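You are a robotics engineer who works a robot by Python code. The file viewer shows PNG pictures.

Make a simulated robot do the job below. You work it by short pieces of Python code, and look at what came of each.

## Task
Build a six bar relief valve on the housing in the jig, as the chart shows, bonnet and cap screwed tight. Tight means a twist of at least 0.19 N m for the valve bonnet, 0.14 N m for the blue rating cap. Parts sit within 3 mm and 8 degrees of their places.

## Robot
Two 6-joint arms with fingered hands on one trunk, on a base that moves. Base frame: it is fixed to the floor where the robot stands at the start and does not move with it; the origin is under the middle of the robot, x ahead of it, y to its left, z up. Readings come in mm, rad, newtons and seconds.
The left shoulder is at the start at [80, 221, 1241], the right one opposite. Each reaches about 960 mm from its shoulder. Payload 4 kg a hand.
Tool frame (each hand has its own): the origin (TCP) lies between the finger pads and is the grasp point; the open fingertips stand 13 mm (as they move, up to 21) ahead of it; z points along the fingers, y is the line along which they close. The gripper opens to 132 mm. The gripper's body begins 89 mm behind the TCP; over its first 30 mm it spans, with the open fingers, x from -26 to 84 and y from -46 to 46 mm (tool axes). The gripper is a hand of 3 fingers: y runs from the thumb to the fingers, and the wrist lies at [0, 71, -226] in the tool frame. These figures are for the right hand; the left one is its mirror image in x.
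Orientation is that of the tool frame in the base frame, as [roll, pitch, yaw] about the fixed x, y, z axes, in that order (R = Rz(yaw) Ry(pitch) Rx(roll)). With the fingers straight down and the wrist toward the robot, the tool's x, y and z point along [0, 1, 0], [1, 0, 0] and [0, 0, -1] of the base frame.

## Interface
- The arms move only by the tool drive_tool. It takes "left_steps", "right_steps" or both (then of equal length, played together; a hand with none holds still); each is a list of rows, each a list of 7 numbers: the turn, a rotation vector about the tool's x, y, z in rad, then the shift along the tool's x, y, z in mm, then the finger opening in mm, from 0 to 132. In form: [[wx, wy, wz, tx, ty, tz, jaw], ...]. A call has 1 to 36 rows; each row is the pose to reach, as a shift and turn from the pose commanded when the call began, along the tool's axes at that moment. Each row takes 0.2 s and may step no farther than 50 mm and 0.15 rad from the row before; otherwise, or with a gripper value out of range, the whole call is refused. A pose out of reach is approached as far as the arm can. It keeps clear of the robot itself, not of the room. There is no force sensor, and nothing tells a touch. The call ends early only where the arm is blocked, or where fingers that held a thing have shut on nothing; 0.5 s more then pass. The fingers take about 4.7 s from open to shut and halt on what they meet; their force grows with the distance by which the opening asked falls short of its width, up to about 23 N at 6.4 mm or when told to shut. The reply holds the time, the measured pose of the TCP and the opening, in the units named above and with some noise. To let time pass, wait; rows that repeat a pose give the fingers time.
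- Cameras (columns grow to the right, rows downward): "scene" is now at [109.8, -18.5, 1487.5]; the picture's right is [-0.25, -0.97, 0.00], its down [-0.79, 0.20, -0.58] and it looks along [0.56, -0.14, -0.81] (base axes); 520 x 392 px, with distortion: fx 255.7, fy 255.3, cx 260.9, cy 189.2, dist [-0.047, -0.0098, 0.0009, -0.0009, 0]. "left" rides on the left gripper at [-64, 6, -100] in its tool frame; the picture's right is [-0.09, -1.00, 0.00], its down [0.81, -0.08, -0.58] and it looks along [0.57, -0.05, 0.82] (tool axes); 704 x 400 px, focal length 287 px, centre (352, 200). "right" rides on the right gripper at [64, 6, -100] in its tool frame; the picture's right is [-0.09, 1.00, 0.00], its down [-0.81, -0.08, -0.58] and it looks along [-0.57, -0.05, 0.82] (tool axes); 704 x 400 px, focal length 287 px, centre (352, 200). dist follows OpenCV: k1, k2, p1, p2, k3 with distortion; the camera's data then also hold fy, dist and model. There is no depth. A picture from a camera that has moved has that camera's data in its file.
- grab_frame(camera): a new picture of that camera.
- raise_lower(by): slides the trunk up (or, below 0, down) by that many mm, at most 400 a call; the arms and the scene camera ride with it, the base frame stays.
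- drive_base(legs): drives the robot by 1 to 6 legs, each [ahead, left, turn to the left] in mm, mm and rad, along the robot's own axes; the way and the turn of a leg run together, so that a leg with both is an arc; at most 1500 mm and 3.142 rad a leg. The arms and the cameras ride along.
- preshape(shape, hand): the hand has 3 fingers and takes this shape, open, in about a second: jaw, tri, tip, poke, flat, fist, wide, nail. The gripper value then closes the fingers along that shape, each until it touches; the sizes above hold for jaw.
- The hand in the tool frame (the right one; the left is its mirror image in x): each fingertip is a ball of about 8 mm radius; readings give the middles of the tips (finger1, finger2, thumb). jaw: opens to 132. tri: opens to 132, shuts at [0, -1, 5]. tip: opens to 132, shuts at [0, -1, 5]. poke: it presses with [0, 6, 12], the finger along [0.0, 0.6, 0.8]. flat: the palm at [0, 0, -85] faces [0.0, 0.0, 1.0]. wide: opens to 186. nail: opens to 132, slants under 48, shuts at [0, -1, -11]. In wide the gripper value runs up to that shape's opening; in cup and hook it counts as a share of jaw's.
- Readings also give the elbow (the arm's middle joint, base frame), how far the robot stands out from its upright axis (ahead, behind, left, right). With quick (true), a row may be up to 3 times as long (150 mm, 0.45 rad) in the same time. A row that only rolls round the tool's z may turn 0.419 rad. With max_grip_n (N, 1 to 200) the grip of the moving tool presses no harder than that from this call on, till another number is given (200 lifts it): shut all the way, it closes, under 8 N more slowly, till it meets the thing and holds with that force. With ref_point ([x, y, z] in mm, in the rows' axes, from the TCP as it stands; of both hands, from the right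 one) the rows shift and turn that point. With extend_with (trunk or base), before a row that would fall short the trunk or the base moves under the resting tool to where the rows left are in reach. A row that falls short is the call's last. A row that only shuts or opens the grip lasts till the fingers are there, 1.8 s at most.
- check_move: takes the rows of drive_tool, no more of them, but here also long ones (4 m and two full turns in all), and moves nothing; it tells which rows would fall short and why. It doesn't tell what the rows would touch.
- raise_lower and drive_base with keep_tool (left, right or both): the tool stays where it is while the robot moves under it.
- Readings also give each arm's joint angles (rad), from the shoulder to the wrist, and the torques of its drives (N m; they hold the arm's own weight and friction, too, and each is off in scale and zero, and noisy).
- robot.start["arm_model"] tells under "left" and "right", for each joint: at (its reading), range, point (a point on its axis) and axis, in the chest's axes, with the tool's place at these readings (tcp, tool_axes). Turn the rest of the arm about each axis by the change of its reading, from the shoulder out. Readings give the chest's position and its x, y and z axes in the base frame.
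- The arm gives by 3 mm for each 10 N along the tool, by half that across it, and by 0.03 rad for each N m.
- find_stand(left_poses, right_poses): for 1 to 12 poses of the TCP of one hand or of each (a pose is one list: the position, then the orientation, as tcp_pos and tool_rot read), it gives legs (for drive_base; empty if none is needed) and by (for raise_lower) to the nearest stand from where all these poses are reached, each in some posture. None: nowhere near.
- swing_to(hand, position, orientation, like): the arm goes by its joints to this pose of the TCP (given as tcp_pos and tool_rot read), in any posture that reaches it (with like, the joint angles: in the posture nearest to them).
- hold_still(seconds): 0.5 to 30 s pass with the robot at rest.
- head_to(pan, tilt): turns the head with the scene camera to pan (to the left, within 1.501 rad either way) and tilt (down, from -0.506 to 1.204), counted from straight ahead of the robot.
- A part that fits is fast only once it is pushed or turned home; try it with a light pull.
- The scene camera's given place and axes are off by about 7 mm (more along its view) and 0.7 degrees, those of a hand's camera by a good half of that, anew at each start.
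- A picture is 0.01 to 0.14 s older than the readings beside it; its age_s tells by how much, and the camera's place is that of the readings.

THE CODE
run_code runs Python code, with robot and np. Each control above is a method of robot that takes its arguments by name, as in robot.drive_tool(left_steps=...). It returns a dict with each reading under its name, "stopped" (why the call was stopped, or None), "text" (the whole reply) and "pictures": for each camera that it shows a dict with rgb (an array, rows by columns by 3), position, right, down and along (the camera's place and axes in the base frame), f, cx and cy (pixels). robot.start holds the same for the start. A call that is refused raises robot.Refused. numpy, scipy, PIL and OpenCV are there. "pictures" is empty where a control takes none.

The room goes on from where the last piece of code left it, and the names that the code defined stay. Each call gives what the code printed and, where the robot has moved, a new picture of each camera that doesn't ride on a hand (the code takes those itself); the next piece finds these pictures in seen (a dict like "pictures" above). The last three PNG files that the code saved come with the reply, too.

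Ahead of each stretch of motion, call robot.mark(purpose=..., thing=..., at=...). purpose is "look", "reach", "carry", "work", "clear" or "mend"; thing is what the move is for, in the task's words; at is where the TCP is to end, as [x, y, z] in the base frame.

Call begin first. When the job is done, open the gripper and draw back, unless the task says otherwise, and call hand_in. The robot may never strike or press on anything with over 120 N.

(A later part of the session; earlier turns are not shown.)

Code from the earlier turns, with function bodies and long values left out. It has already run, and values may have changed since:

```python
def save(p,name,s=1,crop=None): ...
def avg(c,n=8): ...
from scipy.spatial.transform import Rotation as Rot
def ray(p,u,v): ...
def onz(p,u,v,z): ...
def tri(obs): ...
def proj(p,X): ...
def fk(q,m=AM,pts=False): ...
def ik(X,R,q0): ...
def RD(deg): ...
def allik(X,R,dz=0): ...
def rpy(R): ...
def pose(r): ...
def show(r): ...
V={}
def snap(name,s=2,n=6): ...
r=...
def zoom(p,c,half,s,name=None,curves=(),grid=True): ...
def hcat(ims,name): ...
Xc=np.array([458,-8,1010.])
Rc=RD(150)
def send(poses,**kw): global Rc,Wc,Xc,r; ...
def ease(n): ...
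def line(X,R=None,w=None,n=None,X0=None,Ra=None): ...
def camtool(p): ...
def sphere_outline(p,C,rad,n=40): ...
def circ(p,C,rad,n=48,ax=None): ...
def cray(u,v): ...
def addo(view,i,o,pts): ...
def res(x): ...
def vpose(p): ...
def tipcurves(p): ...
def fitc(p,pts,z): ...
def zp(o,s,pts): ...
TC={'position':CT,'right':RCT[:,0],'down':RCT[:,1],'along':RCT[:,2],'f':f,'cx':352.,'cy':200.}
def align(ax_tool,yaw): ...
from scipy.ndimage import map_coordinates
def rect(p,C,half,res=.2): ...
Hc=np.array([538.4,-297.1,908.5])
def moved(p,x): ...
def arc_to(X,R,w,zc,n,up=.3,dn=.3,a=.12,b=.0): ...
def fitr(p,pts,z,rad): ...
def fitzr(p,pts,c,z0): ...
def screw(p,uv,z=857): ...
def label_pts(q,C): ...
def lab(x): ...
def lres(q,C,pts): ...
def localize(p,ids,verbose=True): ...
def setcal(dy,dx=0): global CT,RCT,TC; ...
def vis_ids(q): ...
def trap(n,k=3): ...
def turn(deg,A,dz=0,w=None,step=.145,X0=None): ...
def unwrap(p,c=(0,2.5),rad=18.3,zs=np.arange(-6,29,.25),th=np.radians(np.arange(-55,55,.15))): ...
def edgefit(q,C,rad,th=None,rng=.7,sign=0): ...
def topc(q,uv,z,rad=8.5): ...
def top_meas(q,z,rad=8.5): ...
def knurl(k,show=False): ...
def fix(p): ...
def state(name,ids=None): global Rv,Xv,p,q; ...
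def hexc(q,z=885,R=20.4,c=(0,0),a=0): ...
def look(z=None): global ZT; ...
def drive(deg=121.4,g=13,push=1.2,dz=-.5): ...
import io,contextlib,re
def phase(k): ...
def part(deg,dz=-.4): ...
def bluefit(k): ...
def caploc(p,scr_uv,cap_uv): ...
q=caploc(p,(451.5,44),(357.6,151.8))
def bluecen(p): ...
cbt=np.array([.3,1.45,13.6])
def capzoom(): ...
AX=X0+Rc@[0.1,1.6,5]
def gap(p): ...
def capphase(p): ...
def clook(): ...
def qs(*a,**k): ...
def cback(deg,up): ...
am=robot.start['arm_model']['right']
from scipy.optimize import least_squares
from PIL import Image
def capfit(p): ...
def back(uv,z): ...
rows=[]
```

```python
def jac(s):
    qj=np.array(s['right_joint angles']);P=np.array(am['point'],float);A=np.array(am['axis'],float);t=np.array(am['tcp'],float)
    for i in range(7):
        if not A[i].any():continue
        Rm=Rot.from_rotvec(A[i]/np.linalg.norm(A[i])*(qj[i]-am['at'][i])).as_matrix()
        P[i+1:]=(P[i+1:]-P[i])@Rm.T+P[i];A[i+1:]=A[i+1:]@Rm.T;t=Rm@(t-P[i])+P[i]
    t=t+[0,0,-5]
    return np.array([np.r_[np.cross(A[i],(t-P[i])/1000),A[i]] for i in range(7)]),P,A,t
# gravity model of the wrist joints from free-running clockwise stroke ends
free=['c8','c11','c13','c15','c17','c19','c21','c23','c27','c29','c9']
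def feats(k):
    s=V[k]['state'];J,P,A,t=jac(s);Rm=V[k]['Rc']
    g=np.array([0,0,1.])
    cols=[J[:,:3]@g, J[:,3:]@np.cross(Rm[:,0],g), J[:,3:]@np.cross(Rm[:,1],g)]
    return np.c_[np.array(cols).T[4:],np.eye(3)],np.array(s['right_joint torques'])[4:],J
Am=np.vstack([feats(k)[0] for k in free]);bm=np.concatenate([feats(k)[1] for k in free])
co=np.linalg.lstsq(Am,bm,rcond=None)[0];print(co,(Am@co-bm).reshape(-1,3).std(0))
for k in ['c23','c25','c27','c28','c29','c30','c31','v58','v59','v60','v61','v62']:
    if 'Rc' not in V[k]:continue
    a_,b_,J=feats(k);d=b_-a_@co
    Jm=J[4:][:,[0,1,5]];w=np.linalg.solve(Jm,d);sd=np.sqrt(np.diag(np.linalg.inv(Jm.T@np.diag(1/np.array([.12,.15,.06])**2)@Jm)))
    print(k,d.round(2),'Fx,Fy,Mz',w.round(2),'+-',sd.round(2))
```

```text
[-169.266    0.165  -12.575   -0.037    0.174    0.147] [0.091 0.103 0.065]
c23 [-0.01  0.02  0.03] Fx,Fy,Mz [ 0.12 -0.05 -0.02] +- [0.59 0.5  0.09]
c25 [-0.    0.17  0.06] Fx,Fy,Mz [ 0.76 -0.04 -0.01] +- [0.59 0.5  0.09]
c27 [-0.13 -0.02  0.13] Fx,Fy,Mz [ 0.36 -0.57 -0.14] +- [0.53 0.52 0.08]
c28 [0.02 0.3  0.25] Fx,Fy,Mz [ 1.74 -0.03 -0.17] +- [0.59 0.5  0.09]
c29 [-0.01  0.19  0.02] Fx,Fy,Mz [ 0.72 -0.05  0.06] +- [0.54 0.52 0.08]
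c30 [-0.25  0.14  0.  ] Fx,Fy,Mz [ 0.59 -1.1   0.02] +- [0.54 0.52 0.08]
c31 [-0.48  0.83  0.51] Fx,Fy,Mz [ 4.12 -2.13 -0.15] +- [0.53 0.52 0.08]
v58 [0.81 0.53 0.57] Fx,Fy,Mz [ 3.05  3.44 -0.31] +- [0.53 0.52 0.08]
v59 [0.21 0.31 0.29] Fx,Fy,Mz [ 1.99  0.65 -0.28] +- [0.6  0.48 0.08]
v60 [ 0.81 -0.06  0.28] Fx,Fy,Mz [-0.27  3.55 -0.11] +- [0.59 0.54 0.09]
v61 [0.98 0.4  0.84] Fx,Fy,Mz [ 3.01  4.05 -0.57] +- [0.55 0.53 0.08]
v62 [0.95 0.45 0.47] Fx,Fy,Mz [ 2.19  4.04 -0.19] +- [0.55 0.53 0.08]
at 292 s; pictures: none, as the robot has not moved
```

```python
A29=V['c29']['Xc']+V['c29']['Rc']@np.array([-1.44,.48,0]);print(A29,AX)
AX=np.r_[(A29[:2]*.75+AX[:2]*.25),950.]
Rn=RD(125);Xn=AX-Rn@np.array([.6,1.3,0]);Xn[2]=950.0
robot.mark(purpose="work",thing="blue rating cap",at=[float(a) for a in Xn])
qs([(Xc,Rc,33)]+line(Xn,Rn,33))
clook()
def capc(k):
    pp=fix(V[k]);P=back(capfit(pp),0.3)
    c=least_squares(lambda c:np.hypot(P[:,0]-c[0],P[:,1]-c[1])-12.1,[0,1.5],loss='soft_l1',f_scale=.1).x
    th=np.radians(np.arange(-57.5,10,.125));zs=np.arange(10.5,7,-.1);T,Z=np.meshgrid(th,zs)
    uv=proj(TC,np.c_[c[0]+13.4*np.cos(T).ravel(),c[1]+13.4*np.sin(T).ravel(),Z.ravel()])
    s=map_coordinates(pp['rgb'].astype(float).sum(2),[uv[:,1],uv[:,0]],order=3).reshape(T.shape).mean(0);s=s-np.polyval(np.polyfit(th,s,4),th)
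    ph=np.angle((s*np.exp(-1j*30*th)).sum())/2/np.pi%1;Rk=V[k]['Rc'];yaw=np.degrees(np.arctan2(Rk[1,1],Rk[0,1]))
    print(k,'cap in tool',c.round(2),'phase %.2f'%ph,'world angle mod 12: %.1f'%((yaw+12*ph)%12))
for k in ['c28','c29','c30','c31','c32']:capc(k)
capzoom()
```

```text
[ 541.899 -296.291  950.3  ] [ 540.099 -295.671  949.3  ]
c32 yaw 125 z 949.85 off [-2.9 -0.9 -0.2] ez -0.0024 gap (133.1, 136.35, 3.25) ph (29.5, 0.33, np.float64(9.3)) w 35.0 tq [1.62, 10.81, 0.11, 7.4, -0.59, 0.34, -0.03] None
c28 cap in tool [-2.69  0.93] phase 0.30 world angle mod 12: 2.6
c29 cap in tool [-1.44  0.48] phase 0.99 world angle mod 12: 10.8
c30 cap in tool [-2.02  0.12] phase 0.08 world angle mod 12: 12.0
c31 cap in tool [-3.39  0.46] phase 0.66 world angle mod 12: 10.9
c32 cap in tool [0.23 1.47] phase 0.44 world angle mod 12: 10.3
at 295 s; pictures: scene, c32.png, a.png
```

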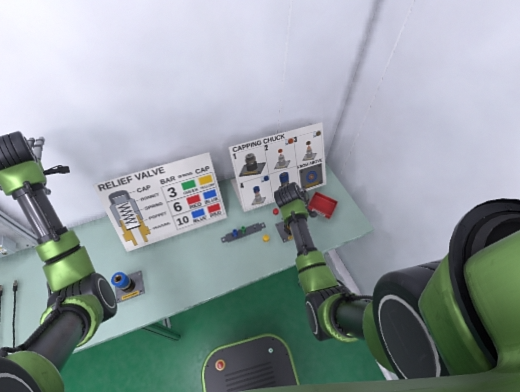

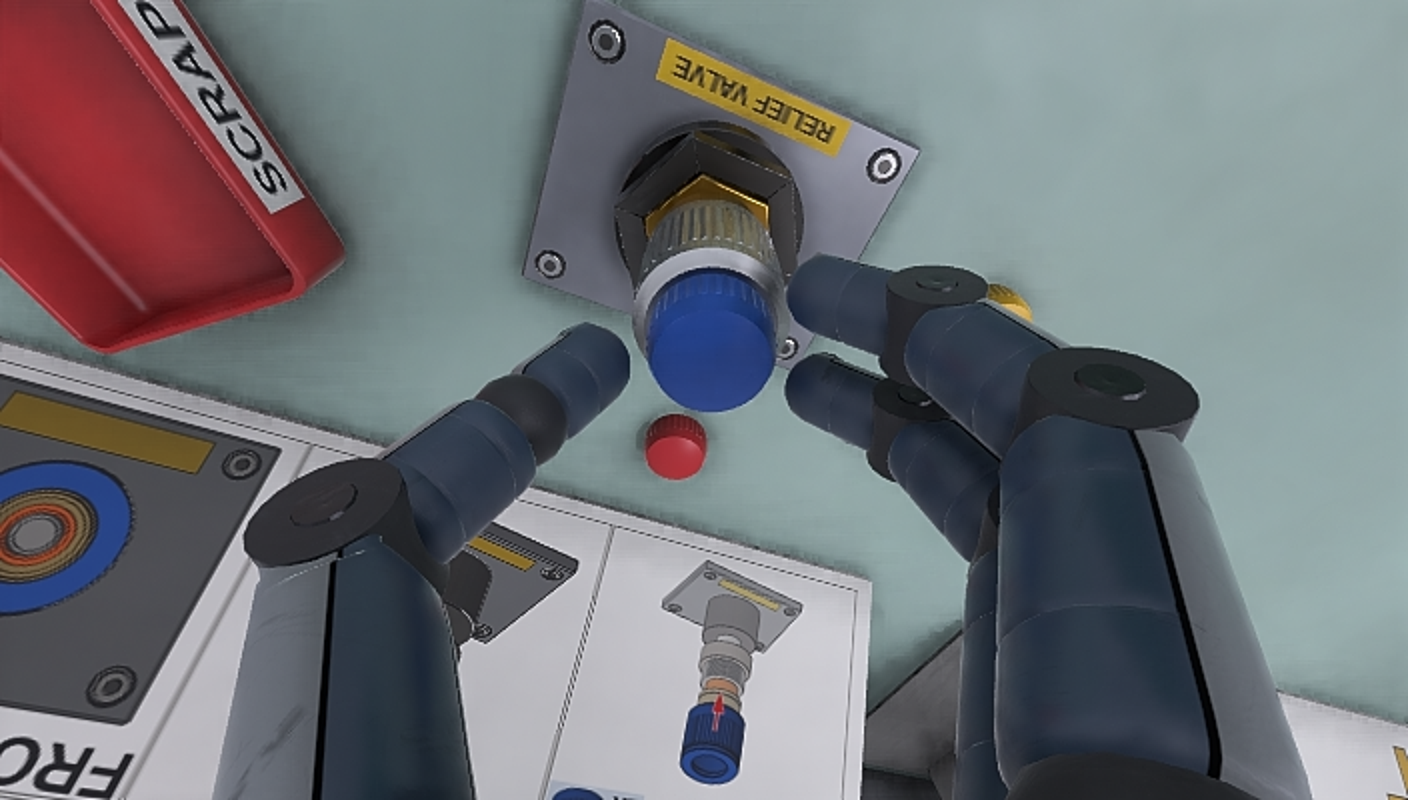

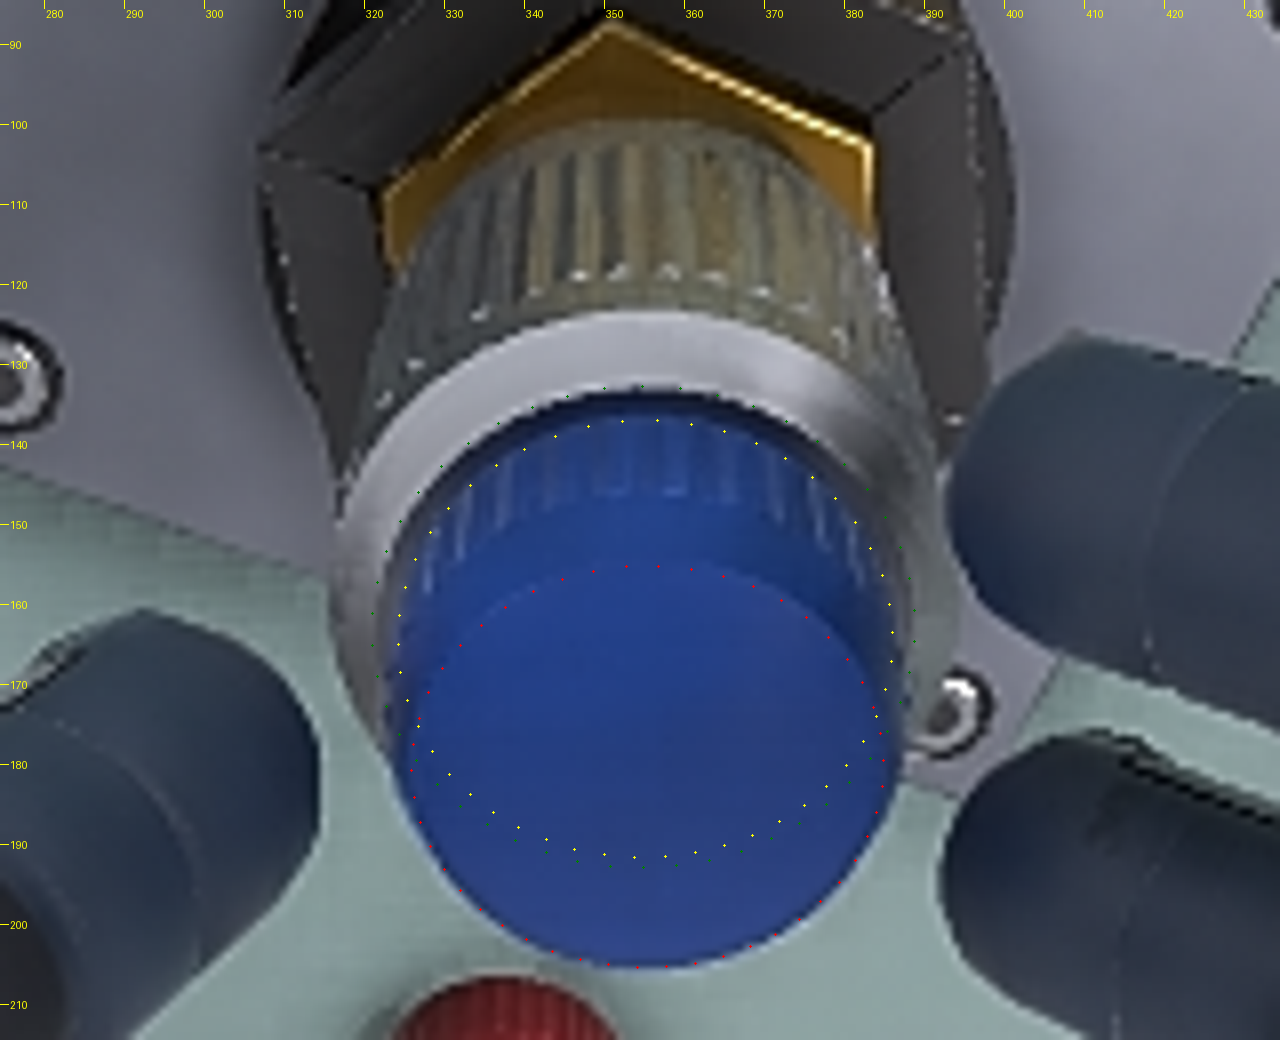

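```python
def wr(k):
    a_,b_,J=feats(k);d=b_-a_@co;print(k,'Fx,Fy,Mz',np.linalg.solve(J[4:][:,[0,1,5]],d).round(2))
AX=Xc+Rc@np.array([.23,1.47,0])
qs([(Xc,Rc,0)],max_grip_n=23)
clook();capc('c33');wr('c33')
qs(turn(-30,AX,-.4))
clook();capc('c34');wr('c34');print(r['right_fingertips'],r['right_tool_rot'])
capzoom()
```

```text
c33 yaw 125 z 949.72 off [-2.9 -0.6 -0.3] ez -0.0016 gap (132.58, 135.57, 2.99) ph (29.5, 0.29, np.float64(7.9)) w 21.0 tq [2.13, 11.16, -0.38, 8.06, -1.0, 0.43, -0.09] None
c33 cap in tool [0.25 1.71] phase 0.53 world angle mod 12: 11.4
c33 Fx,Fy,Mz [ 0.69 -1.24  0.02]
c34 yaw 95 z 950.04 off [-5.2 -0.7  0.4] ez 0.0071 gap (138.72, 142.33, 3.62) ph (38.5, 0.77, np.float64(6.7)) w 20.6 tq [1.3, 12.56, 0.28, 7.08, -0.28, 0.96, 0.77] None
c34 cap in tool [-2.27  1.44] phase 0.23 world angle mod 12: 1.7
c34 Fx,Fy,Mz [ 5.03  2.48 -0.36]
[[12.1, 15.6, 5.2], [-11.7, 16.7, 4.7], [-0.3, -18.4, 2.4]] [3.138, -0.007, -3.047]
at 298 s; pictures: scene, c33.png, c34.png, a.png
```

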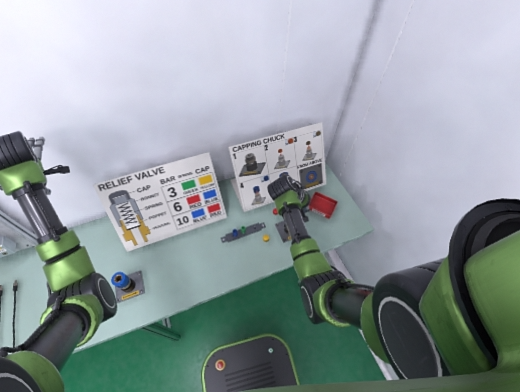

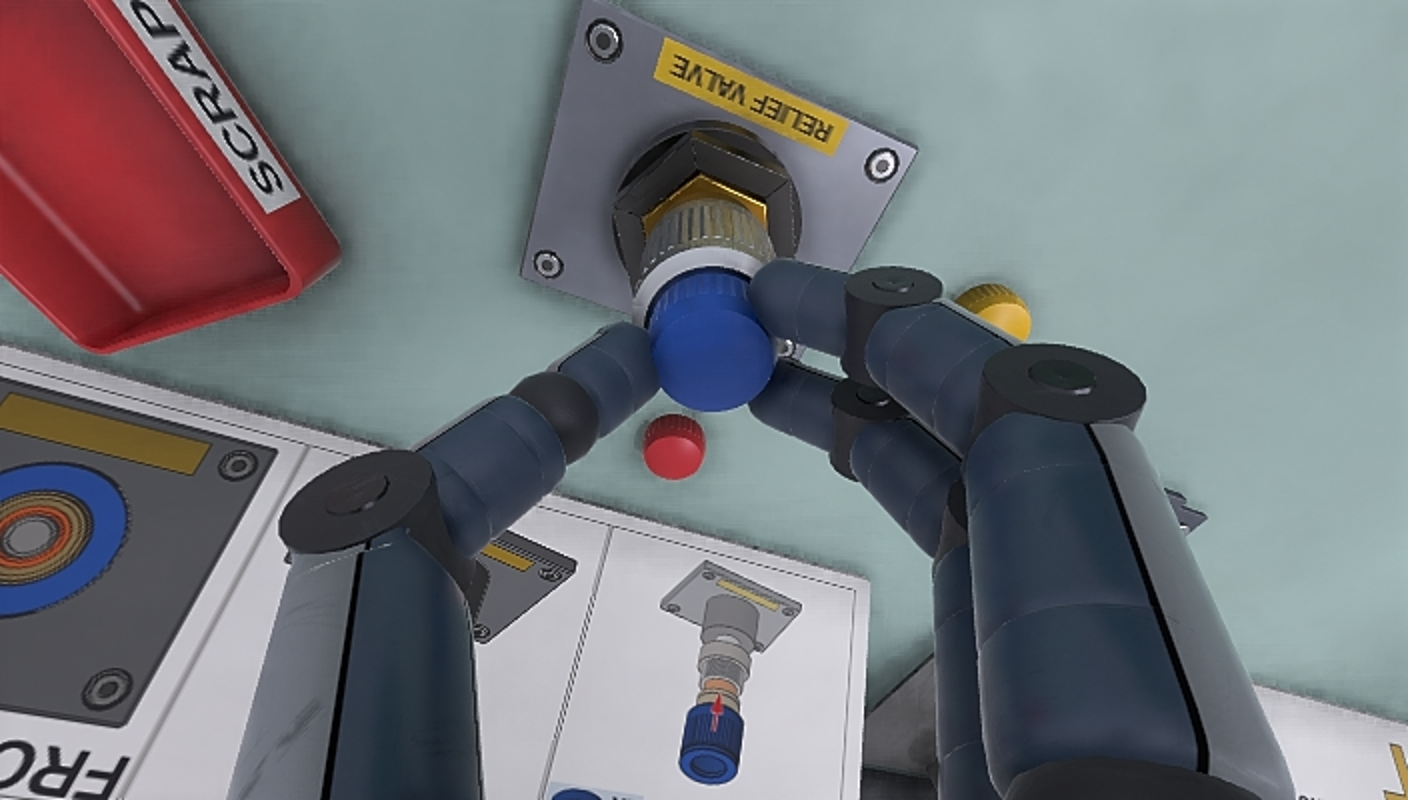

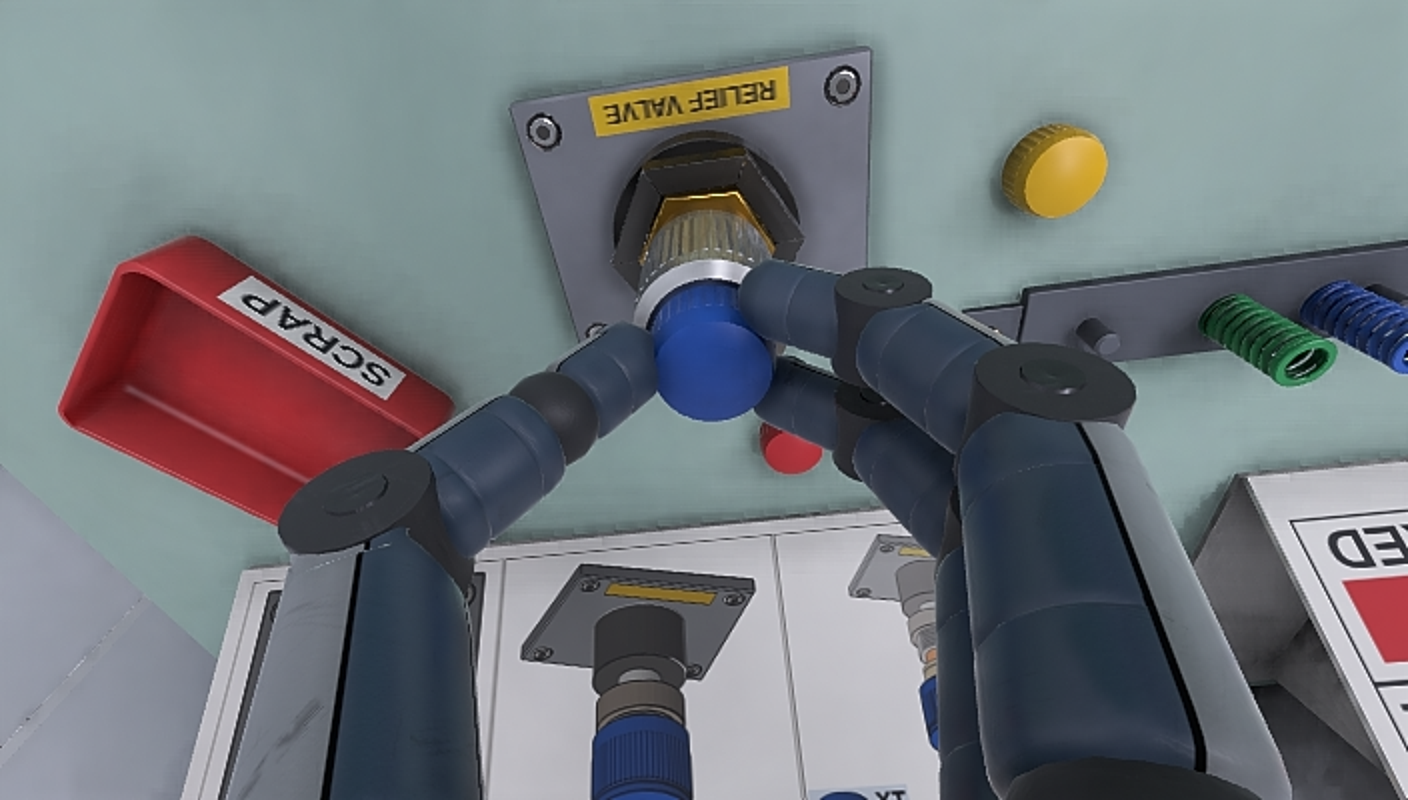

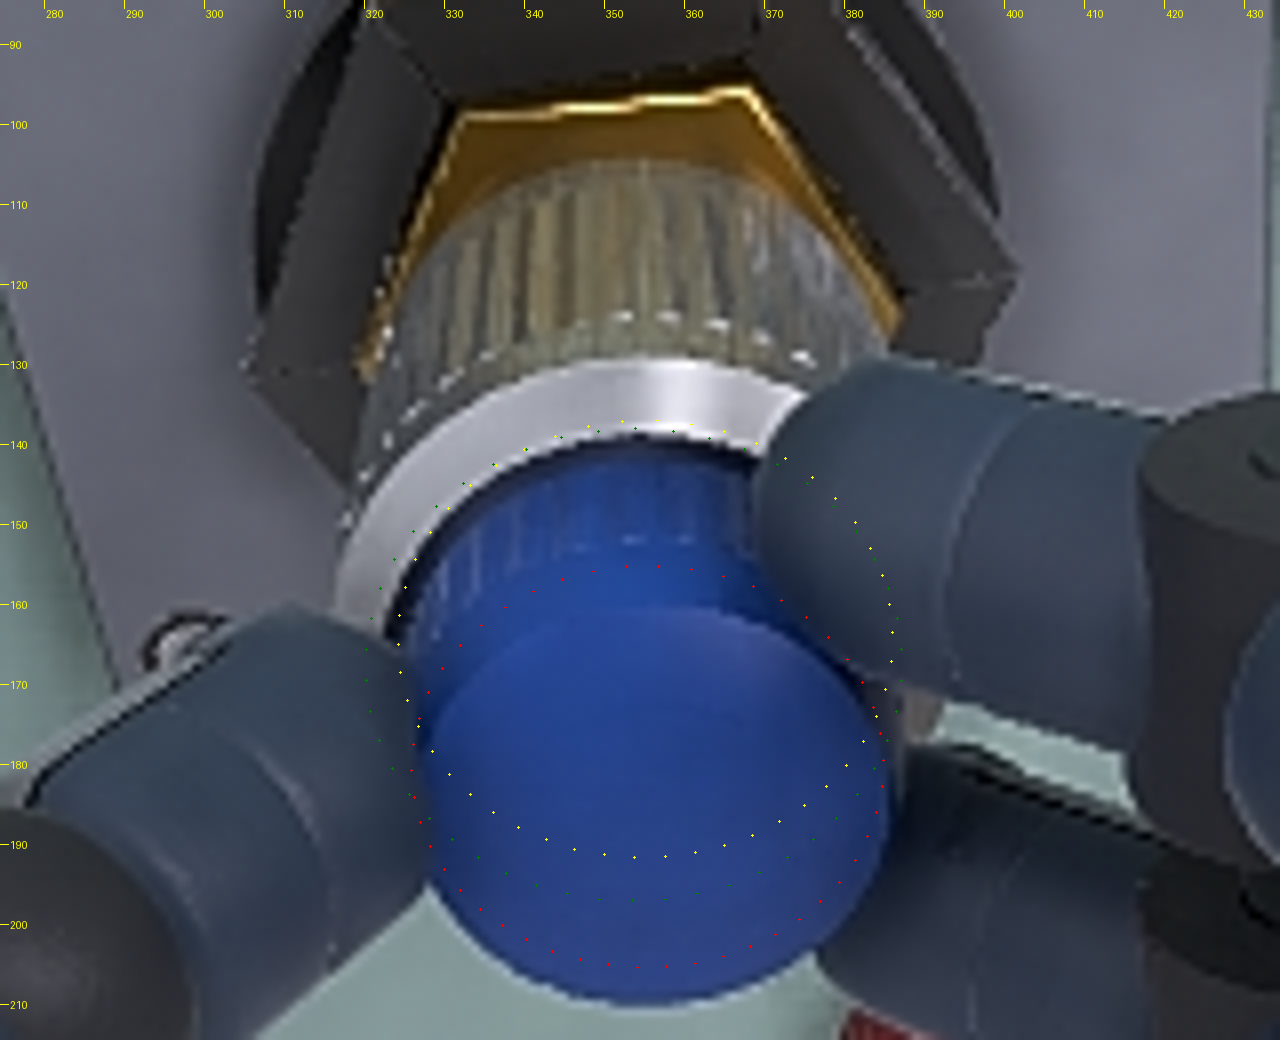

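```python
Xe=Xc+np.array([-45,0,105.]);Re=RD(100)
robot.mark(purpose="clear",thing="relief valve",at=[float(a) for a in Xe])
X0=Xc.copy();R0=Rc.copy();rv=Rot.from_matrix(Re@R0.T).as_rotvec()
path=[(X0,R0,42)]
for s_ in ease(9):
    h=np.clip((s_-.3)/.7,0,1)**2
    path.append((X0+np.array([-45*h,0,105*s_]),Rot.from_rotvec(rv*h).as_matrix()@R0,42+33*s_))
print(send(path,check=True)['text'])
```

```text
every row is in reach
right fingertips at the last pose, as now bent (base frame): [[482.0, -284.0, 1050.0], [506.0, -279.0, 1050.0], [500.0, -315.0, 1052.0]]
at 298 s; pictures: scene
```

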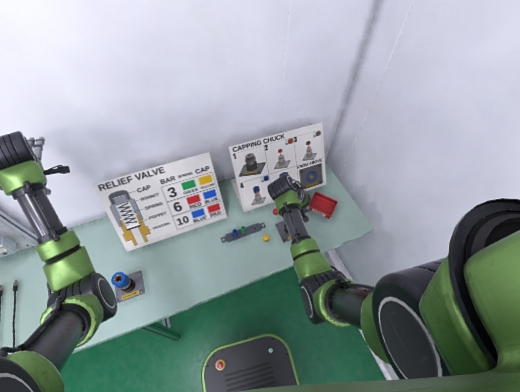

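```python
qs(path)
state('end')
c0=proj(q,np.array([np.r_[Hc[:2],920]]))[0];print(c0,r['right_tcp_pos'],r['right_gripper_width'])
zoom(q,(int(c0[0]),int(c0[1])),(60,50),10,'a.png',[(circ(q,np.r_[Hc[:2],935.9],15.2),'green'),(circ(q,np.r_[Hc[:2],949.5],12.1),'red')])
```

```text
loc [-2.547  1.289  0.129] [ 0.229  0.162 -0.742] res px [-0.034 -0.073  0.05   0.285] 66 0.08795308607069054
[0, 1] off [-4.36   0.365 -0.68 ] rot err [ 0.    -0.003  0.001] grip centre [-46.169   2.699 140.419] z [ 0.003  0.    -1.   ]
[347.388 145.324] [495.7, -297.5, 1054.3] 74.7
at 302 s; pictures: scene, end.png, a.png
```

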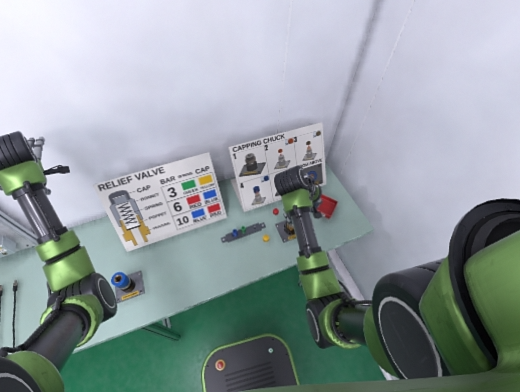

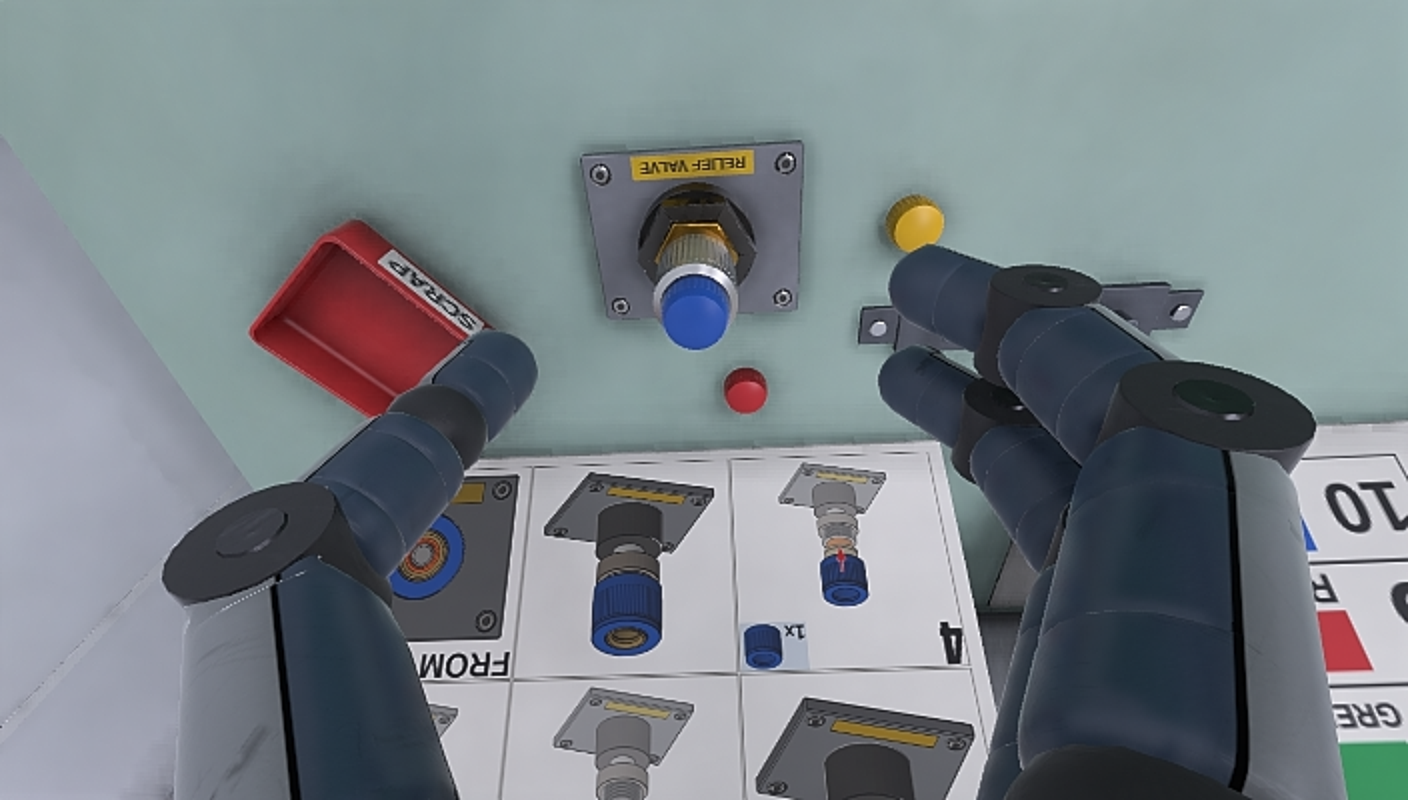

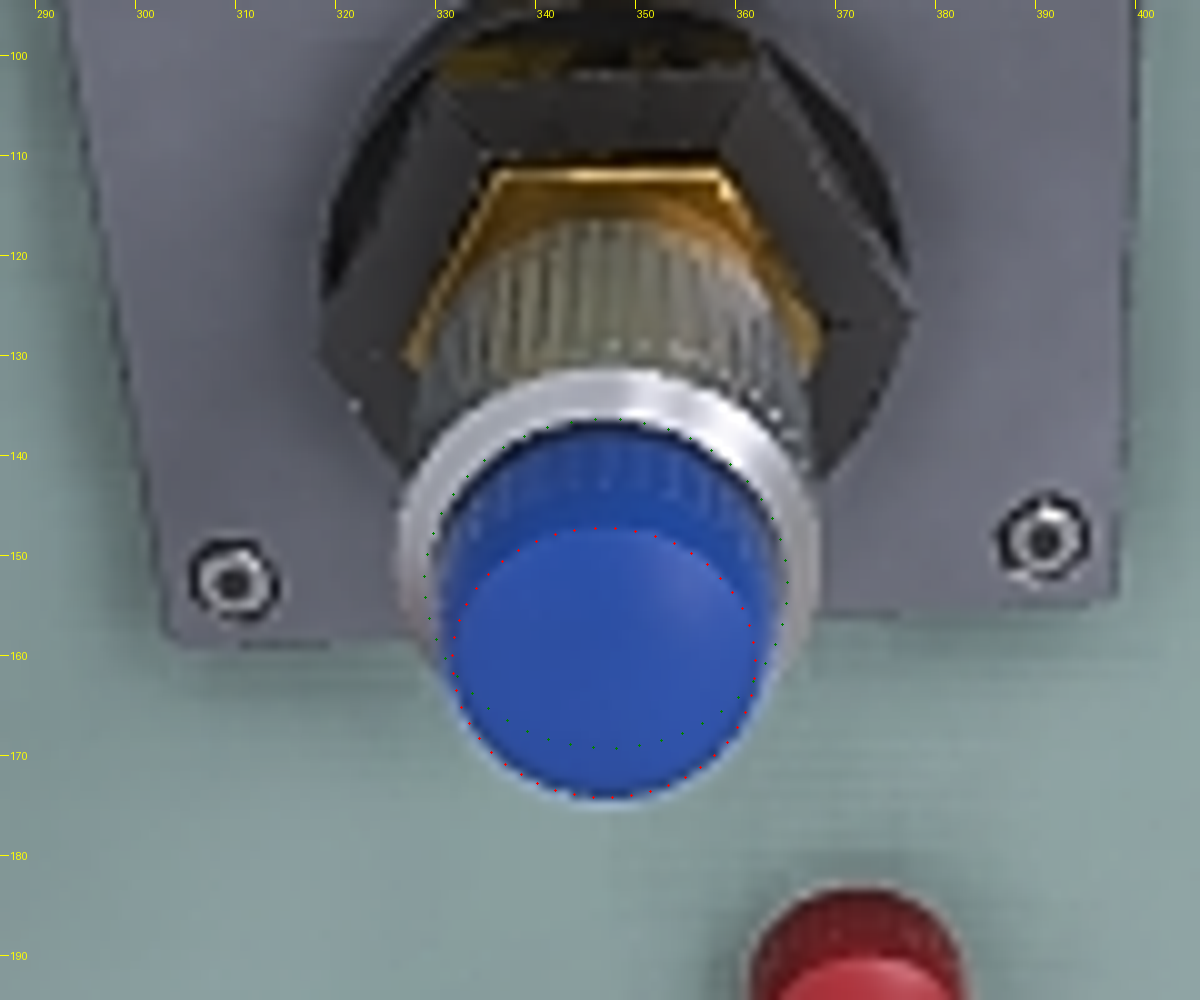

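Request:
hand_in()

```text
Handed in.
```

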